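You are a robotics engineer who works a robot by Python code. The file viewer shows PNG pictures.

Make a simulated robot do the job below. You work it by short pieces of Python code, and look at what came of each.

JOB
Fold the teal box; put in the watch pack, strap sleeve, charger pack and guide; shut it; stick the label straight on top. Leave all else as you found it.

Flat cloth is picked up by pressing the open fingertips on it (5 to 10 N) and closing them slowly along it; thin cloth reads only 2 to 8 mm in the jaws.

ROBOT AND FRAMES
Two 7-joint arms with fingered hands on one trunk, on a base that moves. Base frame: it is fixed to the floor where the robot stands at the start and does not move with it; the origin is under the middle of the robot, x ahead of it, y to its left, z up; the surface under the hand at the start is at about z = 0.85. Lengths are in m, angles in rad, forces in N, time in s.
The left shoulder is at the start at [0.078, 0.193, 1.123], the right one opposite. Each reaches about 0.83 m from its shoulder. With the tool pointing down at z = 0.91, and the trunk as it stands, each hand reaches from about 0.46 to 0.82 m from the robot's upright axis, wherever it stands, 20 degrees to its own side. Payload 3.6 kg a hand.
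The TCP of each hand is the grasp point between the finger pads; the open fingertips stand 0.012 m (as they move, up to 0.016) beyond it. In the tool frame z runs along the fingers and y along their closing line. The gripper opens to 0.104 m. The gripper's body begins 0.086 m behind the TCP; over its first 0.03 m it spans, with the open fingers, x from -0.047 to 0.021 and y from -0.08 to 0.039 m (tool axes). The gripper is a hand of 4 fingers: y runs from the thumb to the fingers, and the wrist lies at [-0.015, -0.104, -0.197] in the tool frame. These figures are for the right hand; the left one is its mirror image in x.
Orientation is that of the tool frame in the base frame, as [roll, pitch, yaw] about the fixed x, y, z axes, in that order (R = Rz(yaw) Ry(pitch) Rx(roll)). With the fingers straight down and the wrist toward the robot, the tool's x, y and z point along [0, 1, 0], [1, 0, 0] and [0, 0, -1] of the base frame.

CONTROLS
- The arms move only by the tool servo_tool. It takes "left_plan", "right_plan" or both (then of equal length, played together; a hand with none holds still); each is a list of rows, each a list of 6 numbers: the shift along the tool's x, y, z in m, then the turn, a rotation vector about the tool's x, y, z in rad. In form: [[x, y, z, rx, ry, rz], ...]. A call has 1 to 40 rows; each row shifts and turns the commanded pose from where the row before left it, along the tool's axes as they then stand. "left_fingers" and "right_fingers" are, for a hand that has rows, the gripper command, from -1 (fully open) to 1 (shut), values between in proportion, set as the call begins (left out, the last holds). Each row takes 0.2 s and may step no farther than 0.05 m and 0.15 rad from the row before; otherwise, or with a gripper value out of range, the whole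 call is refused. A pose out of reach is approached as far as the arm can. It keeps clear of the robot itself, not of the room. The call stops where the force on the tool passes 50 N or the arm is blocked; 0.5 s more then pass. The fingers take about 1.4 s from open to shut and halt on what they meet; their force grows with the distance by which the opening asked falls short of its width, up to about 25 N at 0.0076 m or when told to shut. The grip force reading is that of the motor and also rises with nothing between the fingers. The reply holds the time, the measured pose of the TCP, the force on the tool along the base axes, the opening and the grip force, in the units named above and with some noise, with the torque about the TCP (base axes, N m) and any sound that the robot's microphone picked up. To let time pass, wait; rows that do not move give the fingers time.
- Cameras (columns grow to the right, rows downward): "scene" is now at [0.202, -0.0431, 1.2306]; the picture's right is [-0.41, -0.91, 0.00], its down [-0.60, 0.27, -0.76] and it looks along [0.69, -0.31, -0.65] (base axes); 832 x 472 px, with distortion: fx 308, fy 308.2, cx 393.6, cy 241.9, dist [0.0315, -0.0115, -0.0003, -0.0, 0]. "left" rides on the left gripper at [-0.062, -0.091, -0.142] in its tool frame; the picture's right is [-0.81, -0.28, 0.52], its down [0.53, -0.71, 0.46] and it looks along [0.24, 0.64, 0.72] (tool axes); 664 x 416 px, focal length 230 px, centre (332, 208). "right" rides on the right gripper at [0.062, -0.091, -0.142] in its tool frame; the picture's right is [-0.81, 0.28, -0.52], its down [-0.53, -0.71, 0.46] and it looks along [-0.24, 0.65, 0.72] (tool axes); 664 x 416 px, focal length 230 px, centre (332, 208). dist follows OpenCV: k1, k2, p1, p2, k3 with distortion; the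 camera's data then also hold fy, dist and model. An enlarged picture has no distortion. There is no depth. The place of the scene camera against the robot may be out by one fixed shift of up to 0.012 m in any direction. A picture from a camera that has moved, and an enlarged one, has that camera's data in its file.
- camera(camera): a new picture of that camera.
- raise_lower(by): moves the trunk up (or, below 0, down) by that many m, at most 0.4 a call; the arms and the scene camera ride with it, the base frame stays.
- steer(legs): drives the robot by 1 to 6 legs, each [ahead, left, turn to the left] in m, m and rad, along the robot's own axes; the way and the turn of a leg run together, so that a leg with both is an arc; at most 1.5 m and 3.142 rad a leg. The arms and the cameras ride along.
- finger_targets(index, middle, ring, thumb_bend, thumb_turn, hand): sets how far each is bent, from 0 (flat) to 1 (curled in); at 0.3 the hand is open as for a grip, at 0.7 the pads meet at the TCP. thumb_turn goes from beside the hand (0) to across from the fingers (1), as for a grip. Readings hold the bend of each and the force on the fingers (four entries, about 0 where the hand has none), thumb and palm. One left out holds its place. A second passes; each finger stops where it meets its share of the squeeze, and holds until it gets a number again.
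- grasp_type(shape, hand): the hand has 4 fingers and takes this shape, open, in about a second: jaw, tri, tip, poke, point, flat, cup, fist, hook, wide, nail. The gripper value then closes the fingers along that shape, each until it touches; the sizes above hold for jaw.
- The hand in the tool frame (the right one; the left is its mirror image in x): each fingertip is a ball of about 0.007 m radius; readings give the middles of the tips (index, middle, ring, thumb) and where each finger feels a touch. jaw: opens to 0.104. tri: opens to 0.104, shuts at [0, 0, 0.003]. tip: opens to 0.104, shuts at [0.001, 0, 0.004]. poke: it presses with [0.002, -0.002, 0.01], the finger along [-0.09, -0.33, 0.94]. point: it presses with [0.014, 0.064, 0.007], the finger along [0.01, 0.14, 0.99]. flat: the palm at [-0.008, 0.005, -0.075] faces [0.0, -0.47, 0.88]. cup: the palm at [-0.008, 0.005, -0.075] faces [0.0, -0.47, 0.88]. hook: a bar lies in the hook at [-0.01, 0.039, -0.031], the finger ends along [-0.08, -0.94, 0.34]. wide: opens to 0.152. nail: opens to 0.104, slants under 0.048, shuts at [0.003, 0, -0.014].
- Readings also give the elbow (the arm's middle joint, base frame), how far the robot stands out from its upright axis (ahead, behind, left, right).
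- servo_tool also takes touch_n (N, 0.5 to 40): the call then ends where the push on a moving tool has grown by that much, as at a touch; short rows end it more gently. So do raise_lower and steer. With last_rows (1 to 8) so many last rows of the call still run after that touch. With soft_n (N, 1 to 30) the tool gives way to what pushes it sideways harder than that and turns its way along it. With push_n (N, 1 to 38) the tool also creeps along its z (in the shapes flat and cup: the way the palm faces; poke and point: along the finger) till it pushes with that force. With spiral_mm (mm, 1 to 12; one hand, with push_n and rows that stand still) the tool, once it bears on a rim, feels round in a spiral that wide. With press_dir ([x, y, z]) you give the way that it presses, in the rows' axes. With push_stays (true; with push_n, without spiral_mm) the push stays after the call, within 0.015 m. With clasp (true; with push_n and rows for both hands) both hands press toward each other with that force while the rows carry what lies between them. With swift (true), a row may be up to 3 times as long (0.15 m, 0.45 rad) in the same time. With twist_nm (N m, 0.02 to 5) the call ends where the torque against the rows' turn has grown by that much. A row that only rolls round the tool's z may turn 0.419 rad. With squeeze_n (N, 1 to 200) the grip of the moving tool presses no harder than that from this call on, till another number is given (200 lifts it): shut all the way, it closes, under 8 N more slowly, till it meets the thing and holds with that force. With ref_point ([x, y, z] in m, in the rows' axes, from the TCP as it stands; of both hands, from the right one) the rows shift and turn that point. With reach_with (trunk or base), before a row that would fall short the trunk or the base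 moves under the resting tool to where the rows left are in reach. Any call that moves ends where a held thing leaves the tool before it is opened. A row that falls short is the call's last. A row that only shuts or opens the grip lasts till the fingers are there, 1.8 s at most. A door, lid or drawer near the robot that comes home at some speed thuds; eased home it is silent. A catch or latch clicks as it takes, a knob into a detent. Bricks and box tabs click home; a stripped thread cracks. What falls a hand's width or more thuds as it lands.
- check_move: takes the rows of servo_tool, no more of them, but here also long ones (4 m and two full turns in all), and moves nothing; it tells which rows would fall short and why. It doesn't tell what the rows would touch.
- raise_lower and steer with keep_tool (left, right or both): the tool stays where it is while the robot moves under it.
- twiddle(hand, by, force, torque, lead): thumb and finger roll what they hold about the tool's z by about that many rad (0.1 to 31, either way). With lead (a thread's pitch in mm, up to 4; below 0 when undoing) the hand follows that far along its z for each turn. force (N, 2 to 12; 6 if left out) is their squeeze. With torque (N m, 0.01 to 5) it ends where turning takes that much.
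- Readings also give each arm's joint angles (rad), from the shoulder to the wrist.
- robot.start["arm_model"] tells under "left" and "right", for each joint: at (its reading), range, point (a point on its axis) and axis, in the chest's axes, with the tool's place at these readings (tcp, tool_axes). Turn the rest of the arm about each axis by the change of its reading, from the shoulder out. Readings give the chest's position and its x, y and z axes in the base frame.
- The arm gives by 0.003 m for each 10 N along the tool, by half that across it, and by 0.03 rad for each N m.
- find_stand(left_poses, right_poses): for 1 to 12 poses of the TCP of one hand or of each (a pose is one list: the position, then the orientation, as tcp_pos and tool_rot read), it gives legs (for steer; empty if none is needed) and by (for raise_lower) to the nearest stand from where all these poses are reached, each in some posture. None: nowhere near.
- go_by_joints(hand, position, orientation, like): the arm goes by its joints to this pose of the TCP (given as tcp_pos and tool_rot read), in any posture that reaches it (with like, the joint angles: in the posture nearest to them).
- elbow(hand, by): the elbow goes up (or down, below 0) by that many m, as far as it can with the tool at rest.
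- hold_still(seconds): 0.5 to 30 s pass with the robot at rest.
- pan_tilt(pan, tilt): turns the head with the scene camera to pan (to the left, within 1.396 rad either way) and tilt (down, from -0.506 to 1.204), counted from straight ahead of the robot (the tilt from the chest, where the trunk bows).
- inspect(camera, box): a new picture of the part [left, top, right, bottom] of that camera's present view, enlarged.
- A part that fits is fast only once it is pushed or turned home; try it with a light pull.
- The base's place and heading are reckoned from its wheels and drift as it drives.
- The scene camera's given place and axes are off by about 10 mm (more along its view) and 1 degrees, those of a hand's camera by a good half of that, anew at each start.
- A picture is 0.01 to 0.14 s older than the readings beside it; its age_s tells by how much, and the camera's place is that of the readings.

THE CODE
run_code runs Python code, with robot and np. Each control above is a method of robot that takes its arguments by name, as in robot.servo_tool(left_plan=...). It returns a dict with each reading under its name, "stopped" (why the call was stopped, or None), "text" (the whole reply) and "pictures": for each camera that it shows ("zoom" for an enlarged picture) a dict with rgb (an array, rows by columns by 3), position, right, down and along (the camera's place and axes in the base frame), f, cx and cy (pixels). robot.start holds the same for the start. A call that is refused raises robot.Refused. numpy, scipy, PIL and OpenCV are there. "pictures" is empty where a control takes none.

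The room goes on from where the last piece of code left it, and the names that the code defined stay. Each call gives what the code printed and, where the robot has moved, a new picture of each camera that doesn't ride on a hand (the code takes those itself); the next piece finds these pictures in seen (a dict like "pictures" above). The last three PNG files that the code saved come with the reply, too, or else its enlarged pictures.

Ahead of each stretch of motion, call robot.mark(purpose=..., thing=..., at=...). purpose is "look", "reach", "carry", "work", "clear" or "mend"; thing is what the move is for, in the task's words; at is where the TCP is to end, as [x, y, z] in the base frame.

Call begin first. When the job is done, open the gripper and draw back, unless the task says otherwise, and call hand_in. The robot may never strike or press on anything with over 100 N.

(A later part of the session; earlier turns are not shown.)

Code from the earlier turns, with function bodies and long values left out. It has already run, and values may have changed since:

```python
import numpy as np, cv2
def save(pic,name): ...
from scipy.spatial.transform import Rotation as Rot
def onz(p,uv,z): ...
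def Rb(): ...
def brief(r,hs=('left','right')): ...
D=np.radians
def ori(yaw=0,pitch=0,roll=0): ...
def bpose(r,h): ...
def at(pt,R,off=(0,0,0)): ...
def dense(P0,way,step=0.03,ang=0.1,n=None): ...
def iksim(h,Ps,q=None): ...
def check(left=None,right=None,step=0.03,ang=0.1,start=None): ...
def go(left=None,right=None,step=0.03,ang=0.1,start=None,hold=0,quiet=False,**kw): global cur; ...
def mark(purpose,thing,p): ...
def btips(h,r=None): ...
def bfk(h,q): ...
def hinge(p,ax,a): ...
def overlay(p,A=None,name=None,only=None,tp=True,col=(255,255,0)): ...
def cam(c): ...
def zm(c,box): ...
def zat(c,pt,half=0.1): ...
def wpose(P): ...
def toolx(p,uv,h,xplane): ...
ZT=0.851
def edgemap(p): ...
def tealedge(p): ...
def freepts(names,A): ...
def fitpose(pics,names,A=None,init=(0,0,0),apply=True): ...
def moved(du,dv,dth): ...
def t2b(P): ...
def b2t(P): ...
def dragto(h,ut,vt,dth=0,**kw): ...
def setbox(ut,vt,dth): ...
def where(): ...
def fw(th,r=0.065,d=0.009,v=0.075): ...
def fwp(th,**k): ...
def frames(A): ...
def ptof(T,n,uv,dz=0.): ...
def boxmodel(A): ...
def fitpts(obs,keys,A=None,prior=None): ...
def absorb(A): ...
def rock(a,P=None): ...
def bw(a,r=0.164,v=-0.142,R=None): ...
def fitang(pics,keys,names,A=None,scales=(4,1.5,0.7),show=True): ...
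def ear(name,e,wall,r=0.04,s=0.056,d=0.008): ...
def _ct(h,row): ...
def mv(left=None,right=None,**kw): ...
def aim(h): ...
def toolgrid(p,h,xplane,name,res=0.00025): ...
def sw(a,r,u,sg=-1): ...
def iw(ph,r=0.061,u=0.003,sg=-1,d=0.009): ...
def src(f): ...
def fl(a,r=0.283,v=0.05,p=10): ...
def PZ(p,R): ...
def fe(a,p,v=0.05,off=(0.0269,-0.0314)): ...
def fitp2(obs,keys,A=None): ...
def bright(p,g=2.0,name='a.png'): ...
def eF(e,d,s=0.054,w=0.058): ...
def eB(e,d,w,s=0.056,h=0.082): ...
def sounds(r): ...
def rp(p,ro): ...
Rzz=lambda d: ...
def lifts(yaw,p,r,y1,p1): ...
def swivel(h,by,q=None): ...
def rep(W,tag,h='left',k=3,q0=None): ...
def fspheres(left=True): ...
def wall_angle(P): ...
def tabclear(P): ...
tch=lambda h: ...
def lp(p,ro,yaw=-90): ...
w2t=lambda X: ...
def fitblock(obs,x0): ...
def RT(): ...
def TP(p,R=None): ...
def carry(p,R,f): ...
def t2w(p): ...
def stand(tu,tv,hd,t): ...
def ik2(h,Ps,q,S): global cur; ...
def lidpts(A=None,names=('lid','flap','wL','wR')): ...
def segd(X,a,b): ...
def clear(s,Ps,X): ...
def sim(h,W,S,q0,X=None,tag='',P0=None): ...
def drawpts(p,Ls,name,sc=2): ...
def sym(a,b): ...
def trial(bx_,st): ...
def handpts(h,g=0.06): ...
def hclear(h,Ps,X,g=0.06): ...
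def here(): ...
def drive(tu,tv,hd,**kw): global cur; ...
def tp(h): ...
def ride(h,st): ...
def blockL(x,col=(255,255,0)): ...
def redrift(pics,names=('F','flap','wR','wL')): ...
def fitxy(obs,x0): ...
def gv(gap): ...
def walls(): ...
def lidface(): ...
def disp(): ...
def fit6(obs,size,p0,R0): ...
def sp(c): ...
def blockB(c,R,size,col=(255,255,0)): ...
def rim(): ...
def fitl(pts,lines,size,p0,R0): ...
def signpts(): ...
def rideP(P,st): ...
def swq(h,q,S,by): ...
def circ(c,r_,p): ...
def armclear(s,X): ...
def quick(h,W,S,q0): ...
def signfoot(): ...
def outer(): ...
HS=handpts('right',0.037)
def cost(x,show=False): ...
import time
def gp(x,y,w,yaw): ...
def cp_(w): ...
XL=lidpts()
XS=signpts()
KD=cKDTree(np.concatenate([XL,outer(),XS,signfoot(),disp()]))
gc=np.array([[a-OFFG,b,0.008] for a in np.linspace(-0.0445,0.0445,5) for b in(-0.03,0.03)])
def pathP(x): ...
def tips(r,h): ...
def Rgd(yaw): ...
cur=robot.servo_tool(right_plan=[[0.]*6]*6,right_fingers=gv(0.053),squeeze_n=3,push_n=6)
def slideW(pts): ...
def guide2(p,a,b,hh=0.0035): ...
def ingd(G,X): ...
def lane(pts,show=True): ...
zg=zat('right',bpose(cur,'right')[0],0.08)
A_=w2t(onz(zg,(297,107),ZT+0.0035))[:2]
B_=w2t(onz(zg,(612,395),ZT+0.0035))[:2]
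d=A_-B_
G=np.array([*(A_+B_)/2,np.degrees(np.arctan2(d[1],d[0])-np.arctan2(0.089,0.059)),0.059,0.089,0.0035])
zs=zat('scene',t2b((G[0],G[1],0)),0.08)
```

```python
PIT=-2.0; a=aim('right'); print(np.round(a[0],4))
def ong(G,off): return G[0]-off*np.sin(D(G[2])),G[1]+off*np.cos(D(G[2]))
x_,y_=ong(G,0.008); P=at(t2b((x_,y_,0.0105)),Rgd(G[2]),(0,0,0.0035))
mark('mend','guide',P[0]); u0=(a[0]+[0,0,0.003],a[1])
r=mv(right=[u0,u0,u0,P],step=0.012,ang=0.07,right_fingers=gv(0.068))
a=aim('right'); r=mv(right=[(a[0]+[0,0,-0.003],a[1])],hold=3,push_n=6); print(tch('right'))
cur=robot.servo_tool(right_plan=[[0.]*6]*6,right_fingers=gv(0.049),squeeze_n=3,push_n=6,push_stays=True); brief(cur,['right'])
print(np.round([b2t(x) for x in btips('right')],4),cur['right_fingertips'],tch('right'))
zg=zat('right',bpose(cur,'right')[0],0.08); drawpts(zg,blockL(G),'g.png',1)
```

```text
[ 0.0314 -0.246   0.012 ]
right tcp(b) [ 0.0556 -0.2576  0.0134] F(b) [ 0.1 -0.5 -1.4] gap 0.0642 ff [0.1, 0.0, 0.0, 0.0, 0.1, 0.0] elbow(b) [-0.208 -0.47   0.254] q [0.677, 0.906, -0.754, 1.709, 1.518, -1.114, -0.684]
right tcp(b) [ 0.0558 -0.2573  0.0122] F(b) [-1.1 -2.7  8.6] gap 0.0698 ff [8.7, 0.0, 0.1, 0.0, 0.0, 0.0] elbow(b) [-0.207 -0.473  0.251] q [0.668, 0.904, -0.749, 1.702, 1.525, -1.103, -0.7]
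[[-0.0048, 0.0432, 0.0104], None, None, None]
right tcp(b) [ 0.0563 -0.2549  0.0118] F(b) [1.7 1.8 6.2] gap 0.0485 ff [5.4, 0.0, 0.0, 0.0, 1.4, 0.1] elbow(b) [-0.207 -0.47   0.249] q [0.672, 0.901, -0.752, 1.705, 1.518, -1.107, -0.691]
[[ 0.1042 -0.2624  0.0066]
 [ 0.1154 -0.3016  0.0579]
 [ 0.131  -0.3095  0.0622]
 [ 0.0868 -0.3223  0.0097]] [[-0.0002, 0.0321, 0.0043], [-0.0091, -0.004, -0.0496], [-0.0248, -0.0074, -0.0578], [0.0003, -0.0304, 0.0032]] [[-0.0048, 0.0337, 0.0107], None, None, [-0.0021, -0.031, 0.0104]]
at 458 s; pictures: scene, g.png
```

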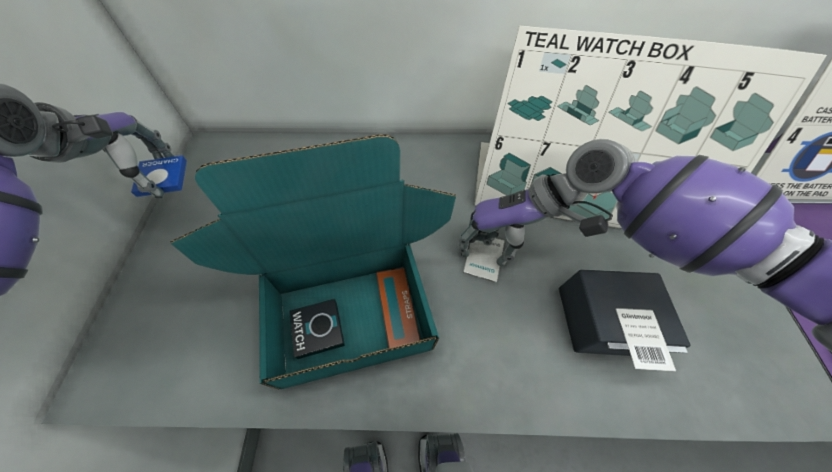

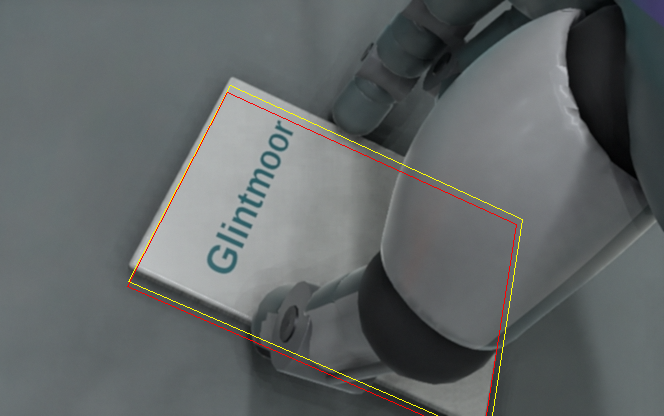

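```python
ST0=(-0.50,-0.19,11,0.15); print(np.round(b2t(ride('left',ST0)[0]),3),np.round(b2t(ride('right',ST0)[0]),3))
mark('carry','charger pack',ride('left',ST0)[0]); r=drive(*ST0[:3]); brief(cur,['left','right']); print(tp('left'),tp('right'),tch('right'))
z=zat('scene',(0.03,0,0.12),0.3); pr=cam('right'); pl=cam('left'); redrift([z,pr,pl])
zg=zat('right',bpose(cur,'right')[0],0.12); save(zg,'g.png'); zs=zat('scene',bpose(cur,'right')[0]+[-0.02,0,0],0.12); save(zs,'s.png')
```

```text
[-0.046  0.262  0.126] [-0.104 -0.298  0.012]
[]
stand [-0.41  -0.175  9.38 ] stopped stopped in leg 1: the held thing left the tool; the commanded pose is now the measured one None
STOPPED: stopped in leg 1: the held thing left the tool; the commanded pose is now the measured one
left tcp(b) [0.1612 0.2938 0.1255] F(b) [-0.1 -0.5 -0.5] gap 0.0638 ff [5.5, 5.5, 0.0, 0.0, 11.0, 0.0] elbow(b) [-0.222  0.371  0.231] q [0.644, 0.759, -0.131, 1.66, 0.696, -1.274, 0.316]
right tcp(b) [-0.0465 -0.2307  0.0126] F(b) [ 0.3 -0.8  0.4] gap 0.0494 ff [0.0, 0.1, 0.0, 0.0, 0.1, 0.0] elbow(b) [-0.305 -0.454  0.251] q [0.675, 0.901, -0.75, 1.703, 1.518, -1.107, -0.689]
(array([0.0636, 0.2643, 0.1255]), np.float64(16.3), 'elbow', array([-0.327,  0.246,  0.231])) (array([-0.0094, -0.295 ,  0.0126]), np.float64(75.7), 'elbow', array([-0.205, -0.575,  0.251])) None
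{'du': -1.0, 'dv': 0.1, 'yaw': 0.2} inliers 111 of 525
at 461 s; pictures: scene, g.png, s.png
```

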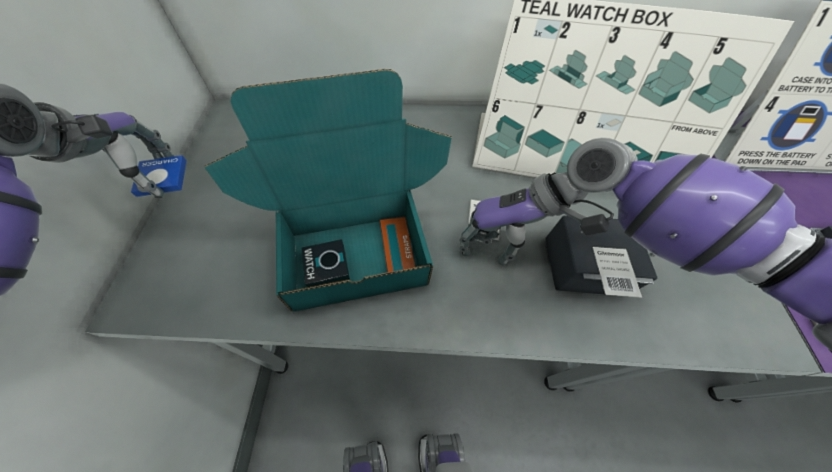

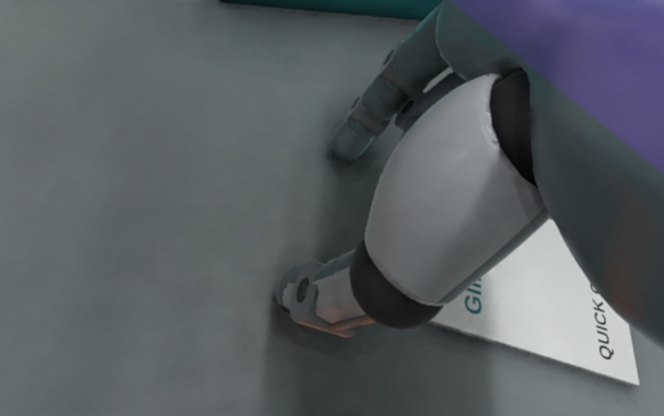

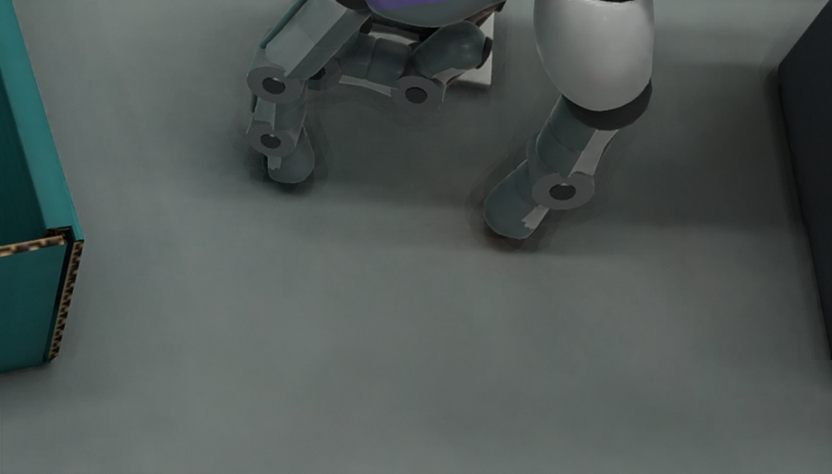

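```python
A_=w2t(onz(zg,(639,383),ZT+0.0035))[:2]; B_=w2t(onz(zg,(450,330),ZT+0.0035))[:2]; C_=w2t(onz(zs,(491,83),ZT+0.0035))[:2]; E_=w2t(onz(zg,(629,325),ZT+0.0035))[:2]
print(np.round([A_,B_,C_,E_],4),np.linalg.norm(A_-C_))
d=(A_-B_)/np.linalg.norm(A_-B_); n=np.array([-d[1],d[0]]); G=np.array([*(A_-d*0.0445+n*0.0295),np.degrees(np.arctan2(n[1],n[0])),0.059,0.089,0.0035]); print(np.round(G,4))
drawpts(zg,blockL(G),'g.png',1)
ps=cam('scene'); print([np.round(w2t(onz(ps,a_,ZT)),4) for a_ in((200,339),(450,351),(600,358))])
ze=zat('scene',t2b((-0.173,-0.29,0)),0.08); drawpts(ze,[([t2w((u_,v_,0)) for v_ in np.linspace(-0.4,-0.2,5)],c_) for u_,c_ in((-0.173,(255,255,0)),(-0.163,(255,0,0)))],'e.png',1)
```

```text
[[ 0.1178 -0.3395]
 [ 0.0389 -0.3292]
 [ 0.0307 -0.3293]
 [ 0.1214 -0.3182]] 0.08764545590245483
[ 0.0775 -0.3045 82.5315  0.059   0.089   0.0035]
[array([-0.1759,  0.1755,  0.    ]), array([-0.1766, -0.2281,  0.    ]), array([-0.1746, -0.4583,  0.    ])]
at 461 s; pictures: g.png, e.png
```

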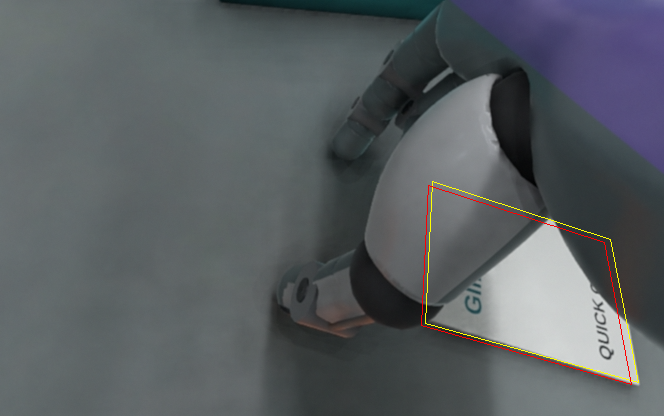

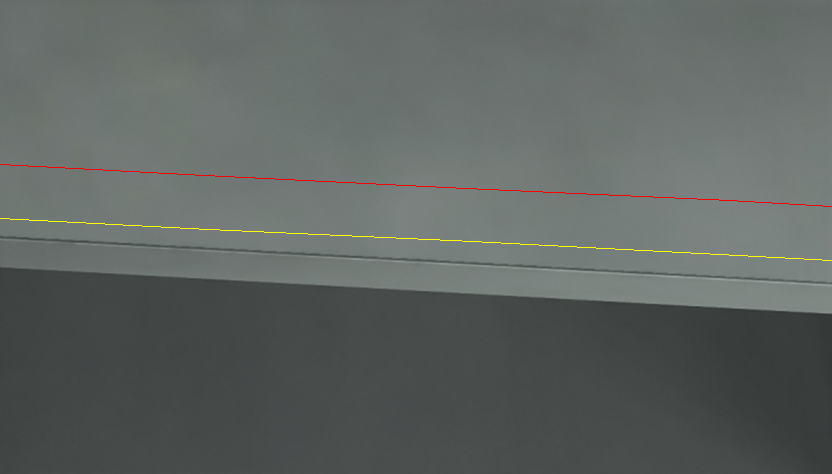

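```python
a=aim('right')
def pp(x_,y_,w_,yw): return at(t2b((x_,y_,w_)),RT()@ori(yw,-0.7,0),(0,0,0.0035))
x_,y_=ong(G,-0.061); WB=[(a[0]+[0,0,0.014],a[1]),pp(x_-0.02,y_,0.028,G[2]),pp(x_,y_,0.02,G[2]),pp(x_,y_,0.0095,G[2])]
Ps_=dense(a,WB); print('clear',hclear('right',Ps_,XS,0.03).min().round(3),hclear('right',Ps_,XL,0.03).min().round(3)); s=sim('right',WB,cur,cur['right_joint angles'],tag='B',P0=a); print(armclear(s,XS).min().round(3))
mark('mend','guide',WB[-1][0]); r=mv(right=WB,step=0.025,right_fingers=gv(0.026))
r=mv(right=[pp(x_,y_,0.0065,G[2])],hold=3,push_n=8); print(np.round([b2t(x) for x in btips('right')],4),cur['right_fingertips'],tch('right'))
zg=zat('right',bpose(cur,'right')[0]+[-0.03,0,0],0.1); drawpts(zg,blockL(G),'g.png',1)
```

```text
clear 0.043 0.058
B err 0.0002 elbow tv [-0.578 -0.505] minw 0.254 wrist tv max -0.406 q4 [1.14 1.74] q6 [-1.21 -1.13] clear [0.369 0.2   0.1  ] 
   qend [ 0.98  0.66 -0.76  1.14  1.5  -1.2  -1.18] elbow [-0.133 -0.505  0.254]
0.065
right tcp(b) [ 0.091 -0.283  0.011] F(b) [-0.  -0.2  0.2] gap 0.0231 ff [0.1, 0.0, 0.0, 0.0, 0.0, 0.0] elbow(b) [-0.216 -0.404  0.256] q [0.976, 0.648, -0.744, 1.127, 1.491, -1.201, -1.192]
right tcp(b) [ 0.0925 -0.2825  0.0106] F(b) [-1.5  1.3  7.3] gap 0.0288 ff [5.4, 0.0, 0.0, 0.1, 1.8, 0.0] elbow(b) [-0.217 -0.399  0.25 ] q [0.974, 0.642, -0.74, 1.117, 1.494, -1.199, -1.204]
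[[ 0.14   -0.2928  0.008 ]
 [ 0.1451 -0.3162  0.0571]
 [ 0.1615 -0.3213  0.0655]
 [ 0.1352 -0.3317  0.0075]] [[0.0004, 0.0185, 0.0026], [-0.0077, -0.0042, -0.0465], [-0.0246, -0.0072, -0.0548], [0.0002, -0.0207, 0.0031]] [[0.0029, 0.0212, 0.0125], None, None, [0.003, -0.0237, 0.0124]]
at 464 s; pictures: scene, g.png
```

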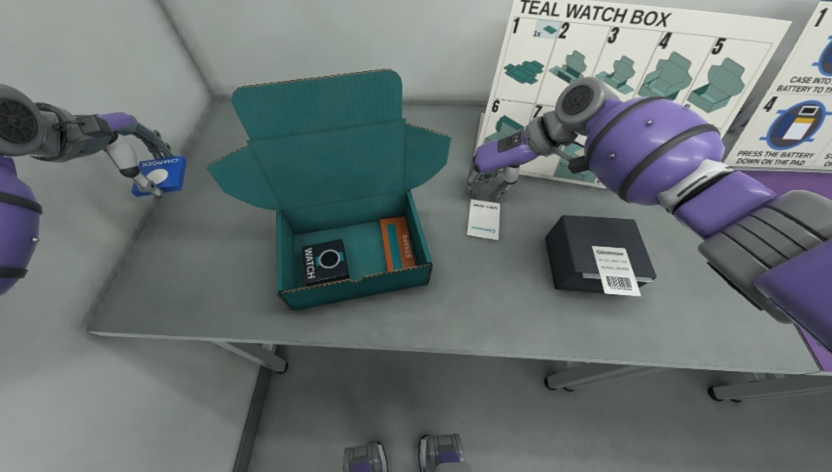

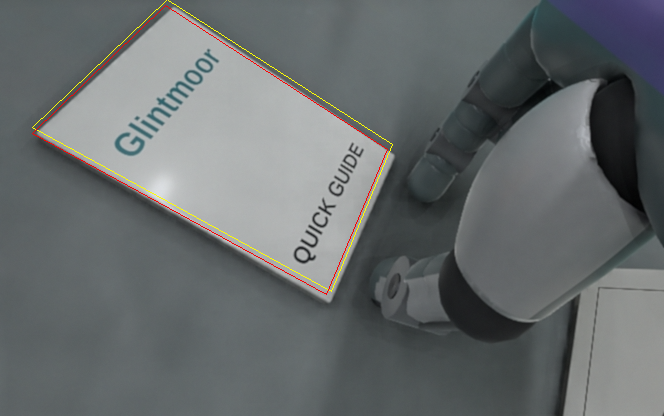

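```python
a=aim('right'); w0=(a[0]+a[1]@np.array([0,0,0.0035]))[2]; print(w0)
mark('carry','guide',t2b((-0.115,-0.296,0.01)))
r=mv(right=[pp(0.11,-0.3095,w0-0.0003,83),pp(0.03,-0.301,w0-0.001,86),pp(-0.07,-0.297,w0-0.002,89)],step=0.014,push_n=8)
print(np.round([b2t(x) for x in btips('right')],4),tch('right'))
zg=zat('right',bpose(cur,'right')[0]+[-0.06,0.015,0],0.11); save(zg,'g.png'); zs=zat('scene',bpose(cur,'right')[0]+[-0.06,0.015,0],0.1); save(zs,'s.png')
```

```text
0.004328824552058319
STOPPED: stopped in row 3 (right hand): the held thing left the tool; the commanded pose is now the measured one
right tcp(b) [ 0.0845 -0.2787  0.0101] F(b) [-1.  -1.5  1.7] gap 0.0257 ff [2.1, 0.0, 0.0, 0.0, 0.0, 0.0] elbow(b) [-0.228 -0.41   0.249] q [0.939, 0.672, -0.733, 1.197, 1.478, -1.182, -1.157]
[[ 0.1326 -0.2903  0.006 ]
 [ 0.1374 -0.3149  0.0573]
 [ 0.1524 -0.3195  0.0652]
 [ 0.1265 -0.33    0.0071]] [[0.0035, 0.022, 0.0124], None, None, None]
at 465 s; pictures: scene, g.png, s.png
```

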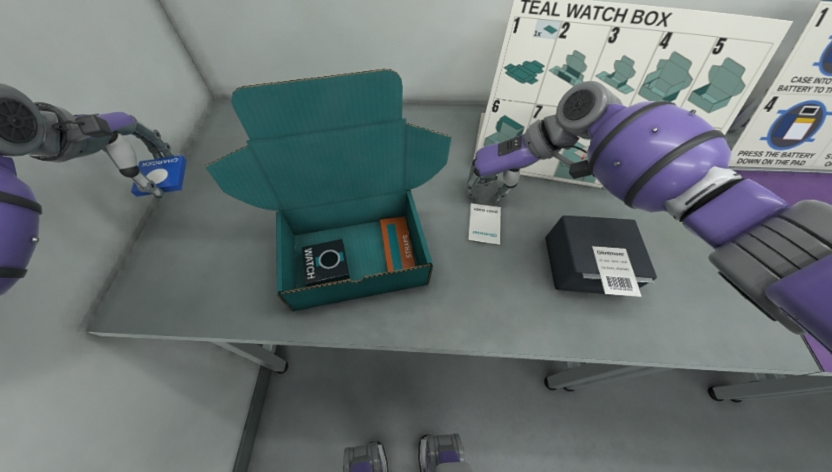

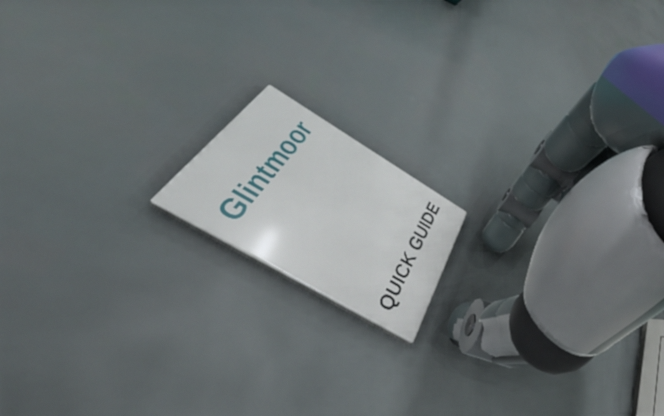

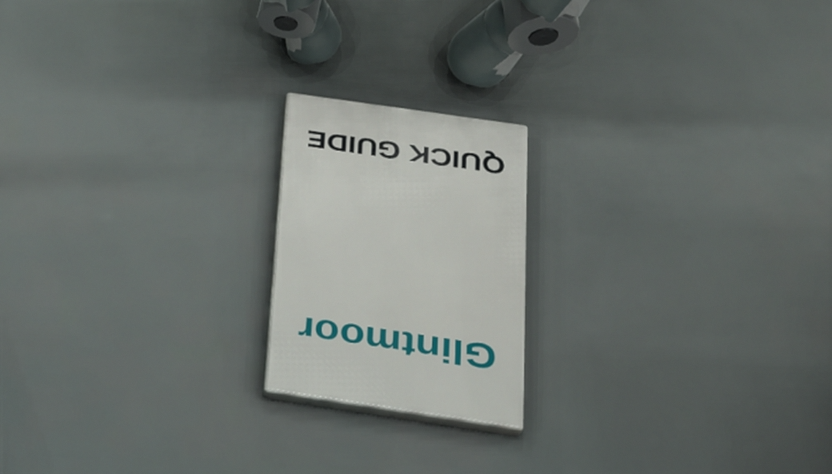

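```python
def pp(x_,y_,w_,yw): return at(t2b((x_,y_,w_)),RT()@ori(yw,-1.2,0),(0,0,0.0035))
a=aim('right'); m=a[0]+a[1]@np.array([0,0,0.0035]); w0=m[2]; print(np.round(b2t(m),4))
r=mv(right=[pp(0.124,-0.311,w0-0.0005,83),pp(0.118,-0.3103,w0-0.0007,83),pp(0.11,-0.3095,w0-0.001,83),pp(0.03,-0.301,w0-0.0015,86),pp(-0.07,-0.297,w0-0.0025,89)],step=0.012,push_n=4)
print(np.round([b2t(x) for x in btips('right')],4),tch('right'))
zg=zat('right',bpose(cur,'right')[0]+[-0.06,0.015,0],0.11); save(zg,'g.png'); zs=zat('scene',bpose(cur,'right')[0]+[-0.06,0.015,0],0.1); save(zs,'s.png')
```

```text
[ 0.1291 -0.3097  0.0075]
right tcp(b) [-0.1052 -0.2179  0.0123] F(b) [ 2.1 -0.7  4.7] gap 0.0267 ff [3.8, 0.1, 0.0, 0.0, 1.0, 0.0] elbow(b) [-0.356 -0.477  0.266] q [0.466, 1.037, -0.719, 2.026, 1.333, -0.962, -0.801]
[[-0.0684 -0.2776  0.0079]
 [-0.0604 -0.3007  0.0595]
 [-0.045  -0.3034  0.0673]
 [-0.0687 -0.3185  0.01  ]] [[0.0036, 0.0207, 0.0114], None, None, [0.0039, -0.0225, 0.0095]]
at 470 s; pictures: scene, g.png, s.png
```

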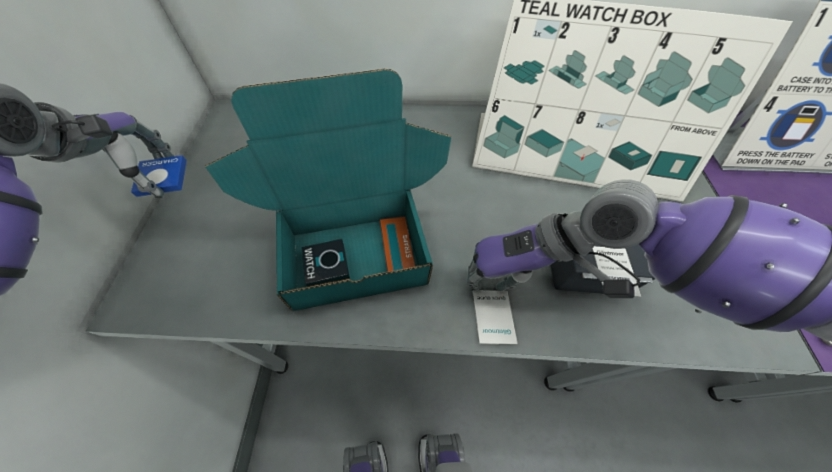

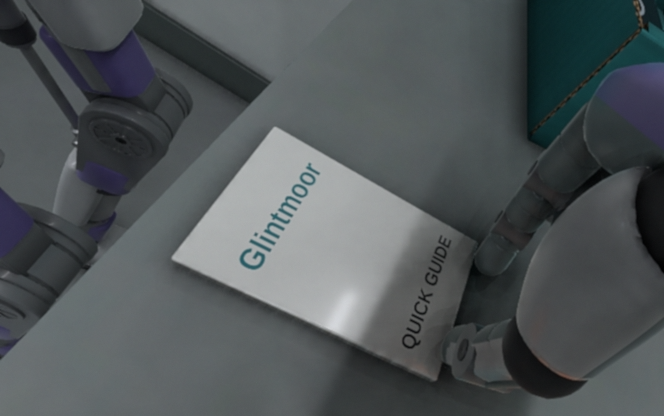

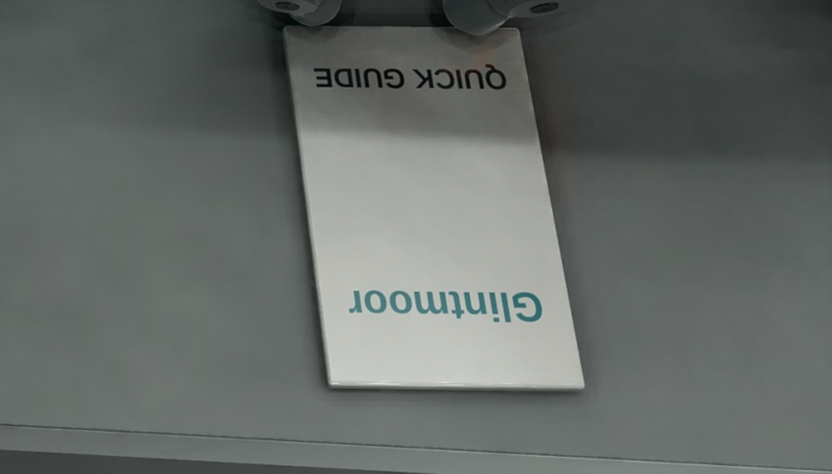

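```python
G0=[-0.118,-0.30,92,0.059,0.089,0.0035]
Gh=fitxy([(zg,(1,1,1),(275,127)),(zg,(-1,1,1),(172,259)),(zg,(1,-1,1),(476,241)),(zg,(-1,-1,1),(437,377))],G0)
Gs=fitxy([(zs,(1,1,1),(329,384)),(zs,(-1,1,1),(584,386)),(zs,(1,-1,1),(283,27)),(zs,(-1,-1,1),(519,28))],G0)
print('hand edge',[np.round(w2t(onz(zg,a_,ZT)),4) for a_ in((350,3),(270,82),(135,222),(0,362))])
print('scene top',[np.round(w2t(onz(zs,a_,ZT)),4) for a_ in((0,425),(416,444),(832,463))],'low',[np.round(w2t(onz(zs,a_,ZT)),4) for a_ in((0,450),(500,474))],np.round(w2t(zs['position']),3),np.round(w2t(zg['position']),3))
ze=zat('right',t2b((-0.175,-0.3,0)),0.05); bright(ze,0.8,'e.png')
```

```text
[-0.1184 -0.3    92.5115 -0.0024] res [-0.4 -0.1  0.2 -0.1  0.3  0.  -0.1  0.1 -0.5]
[-0.1184 -0.3026 92.0962  0.0014] res [ 0.2 -0.1 -0.1  0.1  0.4 -0.1 -0.5  0.1  0.3]
hand edge [array([-0.1747, -0.1864,  0.    ]), array([-0.1759, -0.2544,  0.    ]), array([-0.176 , -0.3264,  0.    ]), array([-0.176 , -0.3698,  0.    ])]
scene top [array([-0.1759, -0.1982,  0.    ]), array([-0.1755, -0.2947,  0.    ]), array([-0.1752, -0.3899,  0.    ])] low [array([-0.1815, -0.1981,  0.    ]), array([-0.1813, -0.3132,  0.    ])] [-0.285 -0.15   0.511] [-0.132 -0.384  0.152]
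at 470 s; pictures: e.png
```

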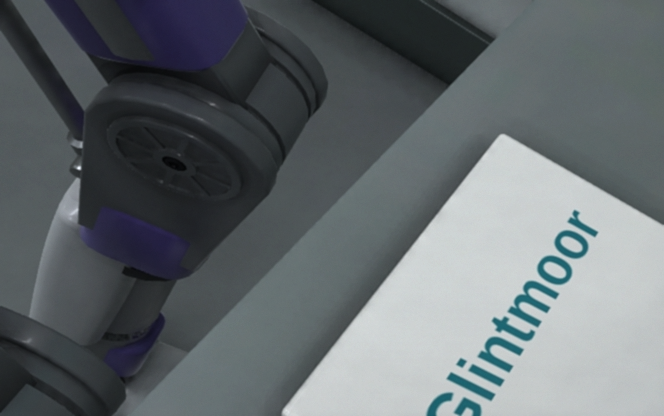

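```python
a=aim('right'); m=b2t(a[0]+a[1]@np.array([0,0,0.0035])); me=b2t(btips('right')[[0,3]].mean(0)); print(np.round(m,4),np.round(me,4))
r=mv(right=[pp(m[0]-0.025,m[1],m[2]-0.0003,88.5),pp(m[0]-0.043,m[1],m[2]-0.0006,88),pp(m[0]-0.0475,m[1],m[2]-0.0006,88)],step=0.009,push_n=4)
print(np.round([b2t(x) for x in btips('right')],4),tch('right'))
zg=zat('right',bpose(cur,'right')[0]+[-0.06,0.015,0],0.11); save(zg,'g.png'); zs=zat('scene',bpose(cur,'right')[0]+[-0.05,0.012,0],0.1); save(zs,'s.png')
```

```text
[-0.0704 -0.2974  0.0066] [-0.0685 -0.298   0.0089]
right tcp(b) [-0.1517 -0.2075  0.0118] F(b) [ 0.9 -0.1  2.6] gap 0.0279 ff [1.0, 0.1, 0.1, 0.1, 0.8, 0.0] elbow(b) [-0.381 -0.486  0.283] q [0.333, 1.127, -0.721, 2.178, 1.234, -0.859, -0.696]
[[-0.1173 -0.2804  0.0085]
 [-0.1086 -0.3007  0.0606]
 [-0.0918 -0.3045  0.0691]
 [-0.117  -0.3173  0.0103]] [[0.0038, 0.0193, 0.0112], None, None, [0.0045, -0.0193, 0.0088]]
at 472 s; pictures: scene, g.png, s.png
```

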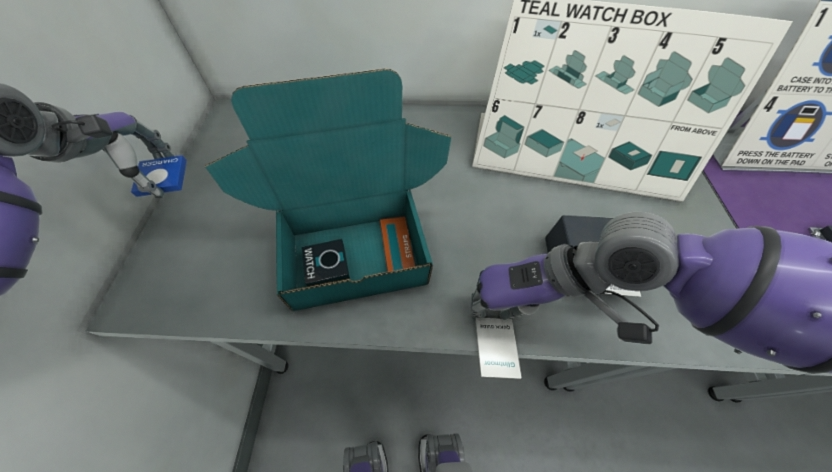

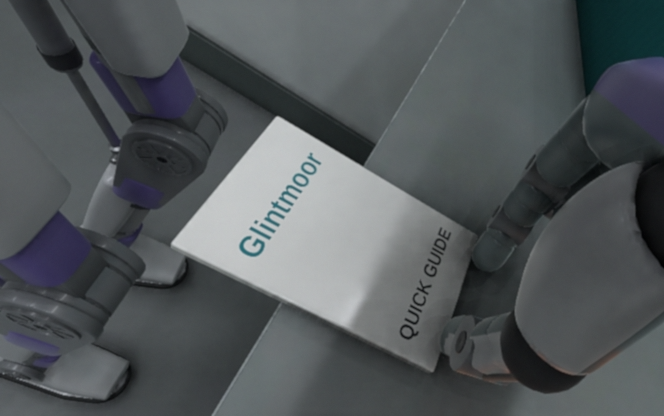

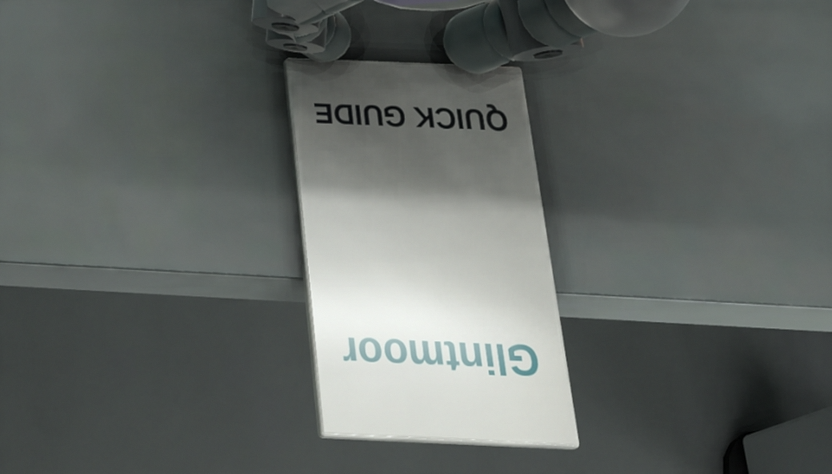

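```python
a=aim('right'); dU=np.array(t2b((1,0,0)))-np.array(t2b((0,0,0)))
mark('reach','guide',a[0]+[0,0,0.035]); r=mv(right=[(a[0]+0.002*dU+[0,0,0.006],a[1]),(a[0]+[0,0,0.035],a[1])])
mark('carry','charger pack',ride('left',ST0)[0]); r=drive(*ST0[:3]); print(tp('left'),tp('right'),cur['left_finger forces'])
z=zat('scene',(0.03,0,0.12),0.3); pr=cam('right'); pl=cam('left'); redrift([z,pr,pl])
zg=zat('right',t2b((-0.175,-0.3,0)),0.1); save(zg,'g.png'); zs=zat('scene',t2b((-0.175,-0.3,0)),0.1); save(zs,'s.png'); zl=zat('left',bpose(cur,'left')[0],0.11); save(zl,'l.png')
```

```text
STOPPED: stopped in row 2 (right hand): the held thing left the tool; the commanded pose is now the measured one
right tcp(b) [-0.1513 -0.2077  0.0148] F(b) [-1.1  0.2 -0.1] gap 0.0229 ff [0.0, 0.1, 0.0, 0.0, 0.0, 0.0] elbow(b) [-0.377 -0.489  0.285] q [0.342, 1.133, -0.716, 2.189, 1.241, -0.869, -0.688]
['heard: thud']
stand [-0.491 -0.192 10.685] stopped None None
(array([-0.0406,  0.2631,  0.1268]), np.float64(17.9), 'elbow', array([-0.431,  0.235,  0.233])) (array([-0.2035, -0.3042,  0.0164]), np.float64(90.0), 'elbow', array([-0.343, -0.635,  0.284])) [5.5, 5.5, 0.0, 0.0, 11.0, 0.1]
{'du': -2.4, 'dv': 1.9, 'yaw': -0.6} inliers 54 of 525
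at 474 s; pictures: scene, g.png, s.png, l.png
```

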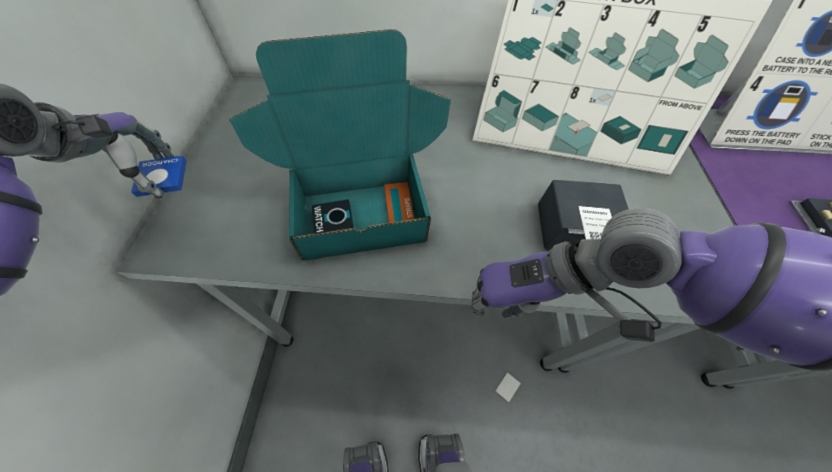

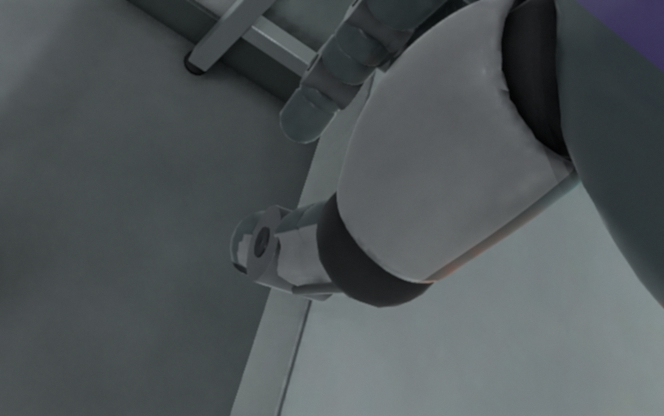

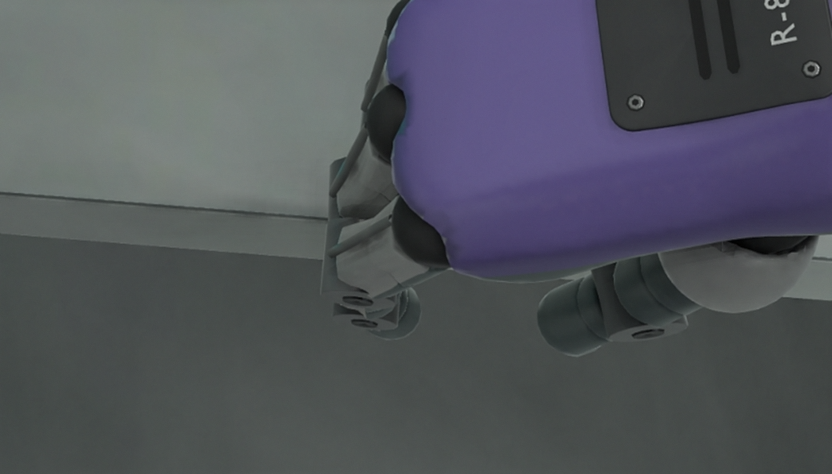

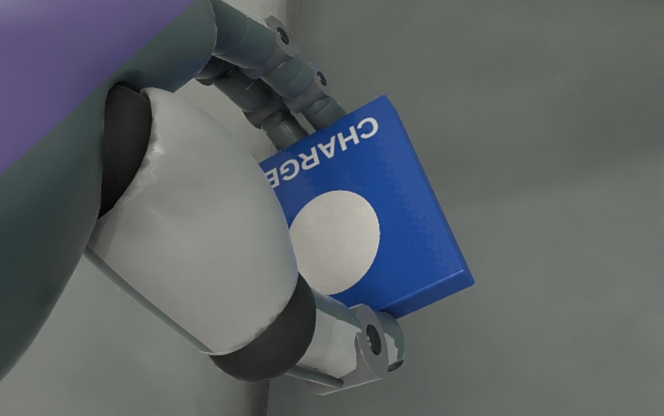

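```python
ps=cam('scene'); X=onz(ps,(508,387),0.0); print(np.round(X,3),np.round(w2t(X),3),here())
zf=zm('scene',[508-45,387-26,508+45,387+26]); bright(zf,0.8,'f.png')
zf2=zm('scene',[300,270,656,472]); bright(zf2,0.7,'f2.png')
pr=cam('right'); bright(pr,0.8,'r.png')
print(cur['trunk travel left (down, up)'])
```

```text
[ 0.233 -0.637  0.   ] [-0.192 -0.591 -0.851] [-0.487 -0.197 11.24 ]
[-0.506, 0.03]
at 474 s; pictures: f.png, f2.png, r.png
```

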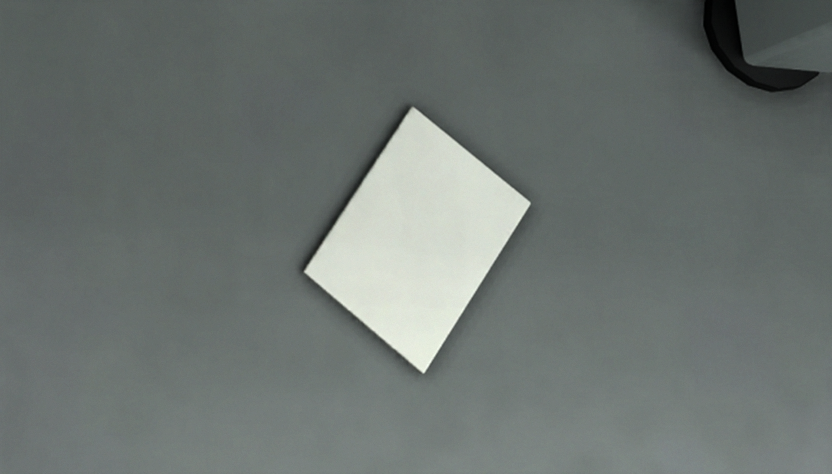

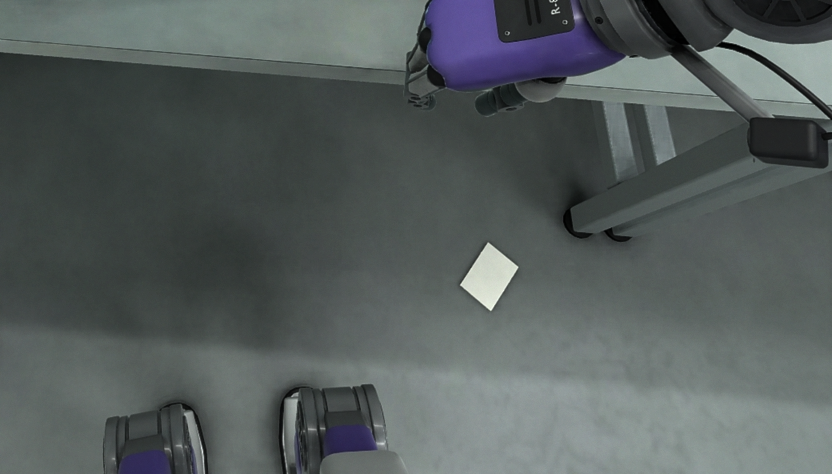

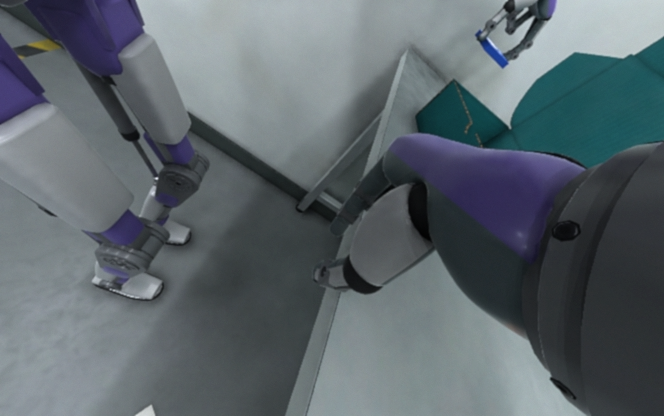

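```python
C=[onz(zf,a_,0.0035) for a_ in((413,107),(531,203),(424,373),(304,271))]; print(np.round([w2t(c) for c in C],4),[round(np.linalg.norm(C[i]-C[i-1]),4) for i in range(4)])
GF=np.mean(C,0); print('legs',[np.round(w2t(onz(zf2,a_,0.0)),3) for a_ in((578,222),(620,228))])
def wpose(p,R): return [float(v) for v in np.r_[p,Rot.from_matrix(R).as_euler('xyz')]]
def Rw_(yaw,pitch=0,roll=0): return Rb()@RT()@ori(yaw,pitch,roll)
for h,yw,pt,ro in(('right',0,0,0),('right',-40,0,0),('right',50,0,0),('right',0,-15,0),('left',-90,0,0),('left',-45,0,0)):
    try:
        r=robot.find_stand(**{h+'_poses':[wpose(GF+[0,0,0.008],Rw_(yw,pt,ro))]}); print(h,yw,pt,{k:r[k] for k in r if k not in('text','pictures')} if 'legs' in r else r['text'][:300])
    except Exception as e: print(h,yw,e)
```

```text
[[-0.1386 -0.593  -0.8475]
 [-0.1736 -0.6406 -0.8475]
 [-0.2452 -0.5876 -0.8475]
 [-0.21   -0.5397 -0.8475]] [np.float64(0.0891), np.float64(0.0591), np.float64(0.0891), np.float64(0.0594)]
legs [array([-0.09 , -0.754, -0.851]), array([-0.094, -0.825, -0.851])]
right 0 0 {'stopped': None, 'legs': [[-0.075, -0.225, 0.0]], 'by': -0.5}
right -40 0 {'stopped': None, 'legs': [[-0.075, -0.15, 0.0]], 'by': -0.5}
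right 50 0 {'stopped': None, 'legs': [[-0.075, -0.3, 0.0]], 'by': -0.5}
right 0 -15 {'stopped': None, 'legs': [[-0.075, -0.225, 0.0]], 'by': -0.5}
left -90 0 {'stopped': None, 'legs': [[0.0, -0.15, 0.0], [0.0, 0.0, -1.571]], 'by': -0.5}
left -45 0 {'stopped': None, 'legs': [[-0.075, -0.3, 0.0], [0.0, 0.0, -1.047]], 'by': -0.5}
at 474 s; pictures: scene
```

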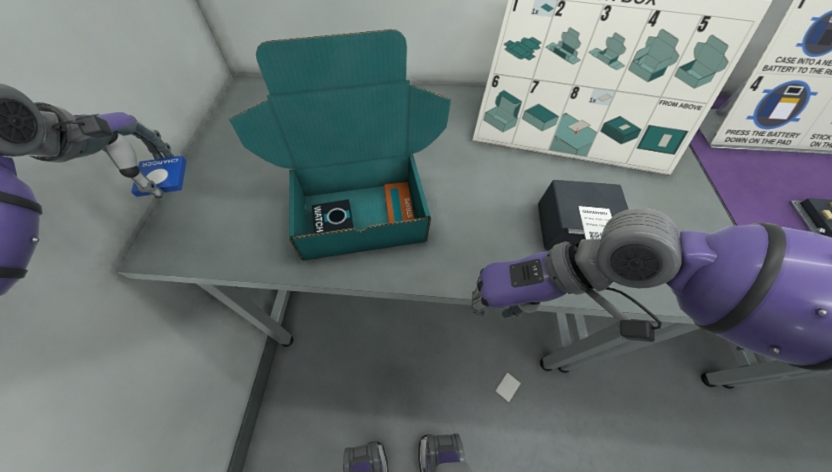

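```python
bx,by,bh=cur['robot x, y, heading']; Rz_=Rot.from_euler('z',bh).as_matrix()
def rpose(x,y,z,yaw=0,pitch=0,roll=0): return wpose(np.array([bx,by,0])+Rz_@[x,y,z],Rz_@ori(yaw,pitch,roll))
def fs(tag,**kw):
    r=robot.find_stand(**kw); print(tag,r.get('legs'),r.get('by'),'' if r.get('legs') is not None else r['text'][:200])
for x in(0.15,0.25,0.3,0.35,0.4,0.45,0.5,0.6): fs('R x=%.2f y=-0.19'%x,right_poses=[rpose(x,-0.19,0.008)])
for x in(0.2,0.25,0.3,0.35,0.4): fs('R x=%.2f y=0 yaw60'%x,right_poses=[rpose(x,0,0.008,60)])
for x in(0.25,0.3,0.35): fs('both x=%.2f'%x,right_poses=[rpose(x,-0.04,0.008,80)],left_poses=[rpose(x,0.04,0.008,-80)])
for x in(0.3,0.35): fs('R0 + L-80 x=%.2f'%x,right_poses=[rpose(x,-0.03,0.008,0,0,15)],left_poses=[rpose(x,0.04,0.008,-80)])
for z_ in(0.008,0.05,0.1,-0.02,-0.05): fs('R z=%.2f'%z_,right_poses=[rpose(0.3,-0.19,z_)])
```

```text
R x=0.15 y=-0.19 [[-0.15, -0.375, 0.0], [0.0, 0.0, 1.571]] -0.5 
R x=0.25 y=-0.19 [] -0.5 
R x=0.30 y=-0.19 [[0.0, -0.375, 0.0], [0.0, 0.0, 1.571]] -0.5 
R x=0.35 y=-0.19 [[0.0, -0.225, 0.0], [0.0, 0.0, 1.047]] -0.5 
R x=0.40 y=-0.19 None None legs: None
by: None
R x=0.45 y=-0.19 None None legs: None
by: None
R x=0.50 y=-0.19 None None legs: None
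by: None
R x=0.60 y=-0.19 None None legs: None
by: None
R x=0.20 y=0 yaw60 None None legs: None
by: None
R x=0.25 y=0 yaw60 None None legs: None
by: None
R x=0.30 y=0 yaw60 [[0.0, -0.15, 0.0], [0.0, 0.0, 1.047]] -0.5 
R x=0.35 y=0 yaw60 None None legs: None
by: None
R x=0.40 y=0 yaw60 None None legs: None
by: None
both x=0.25 None None legs: None
by: None
both x=0.30 None None legs: None
by: None
both x=0.35 None None legs: None
by: None
R0 + L-80 x=0.30 None None legs: None
by: None
R0 + L-80 x=0.35 None None legs: None
by: None
R z=0.01 [[0.0, -0.375, 0.0], [0.0, 0.0, 1.571]] -0.5 
R z=0.05 [] -0.5 
R z=0.10 [] -0.5 
R z=-0.02 None None legs: None
by: None
R z=-0.05 None None legs: None
by: None
at 474 s; pictures: scene
```

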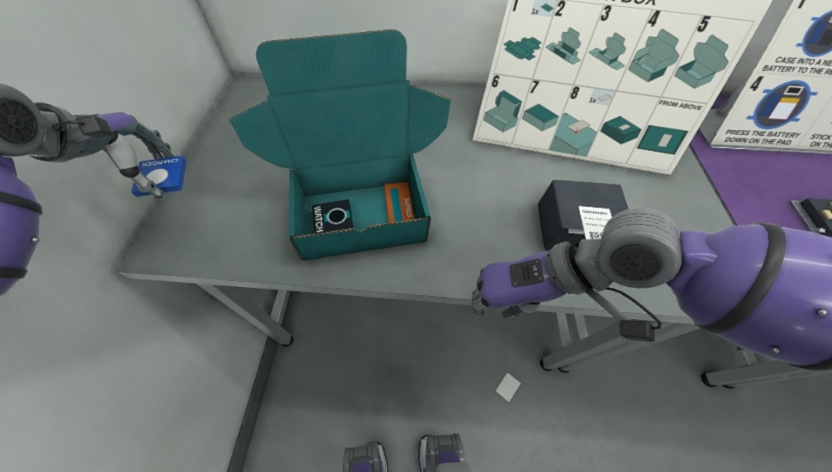

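```python
def ok(h,*a):
    r=robot.find_stand(**{h+'_poses':[rpose(*a)]}); return r.get('legs')==[]
t0=time.time()
for y in(-0.15,-0.2,-0.25,-0.3):
    row=[]
    for x in(0.12,0.17,0.22,0.27):
        lo,hi=-0.04,0.04
        if not ok('right',x,y,hi): row.append(None); continue
        for i in range(4):
            m=(lo+hi)/2
            if ok('right',x,y,m): hi=m
            else: lo=m
        row.append(round(hi,3))
    print(y,row,round(time.time()-t0))
    if time.time()-t0>100: break
```

```text
-0.15 [None, None, None, None] 1
-0.2 [None, None, None, 0.01] 4
-0.25 [None, 0.02, 0.015, 0.015] 8
-0.3 [None, None, None, None] 9
at 474 s; pictures: scene
```

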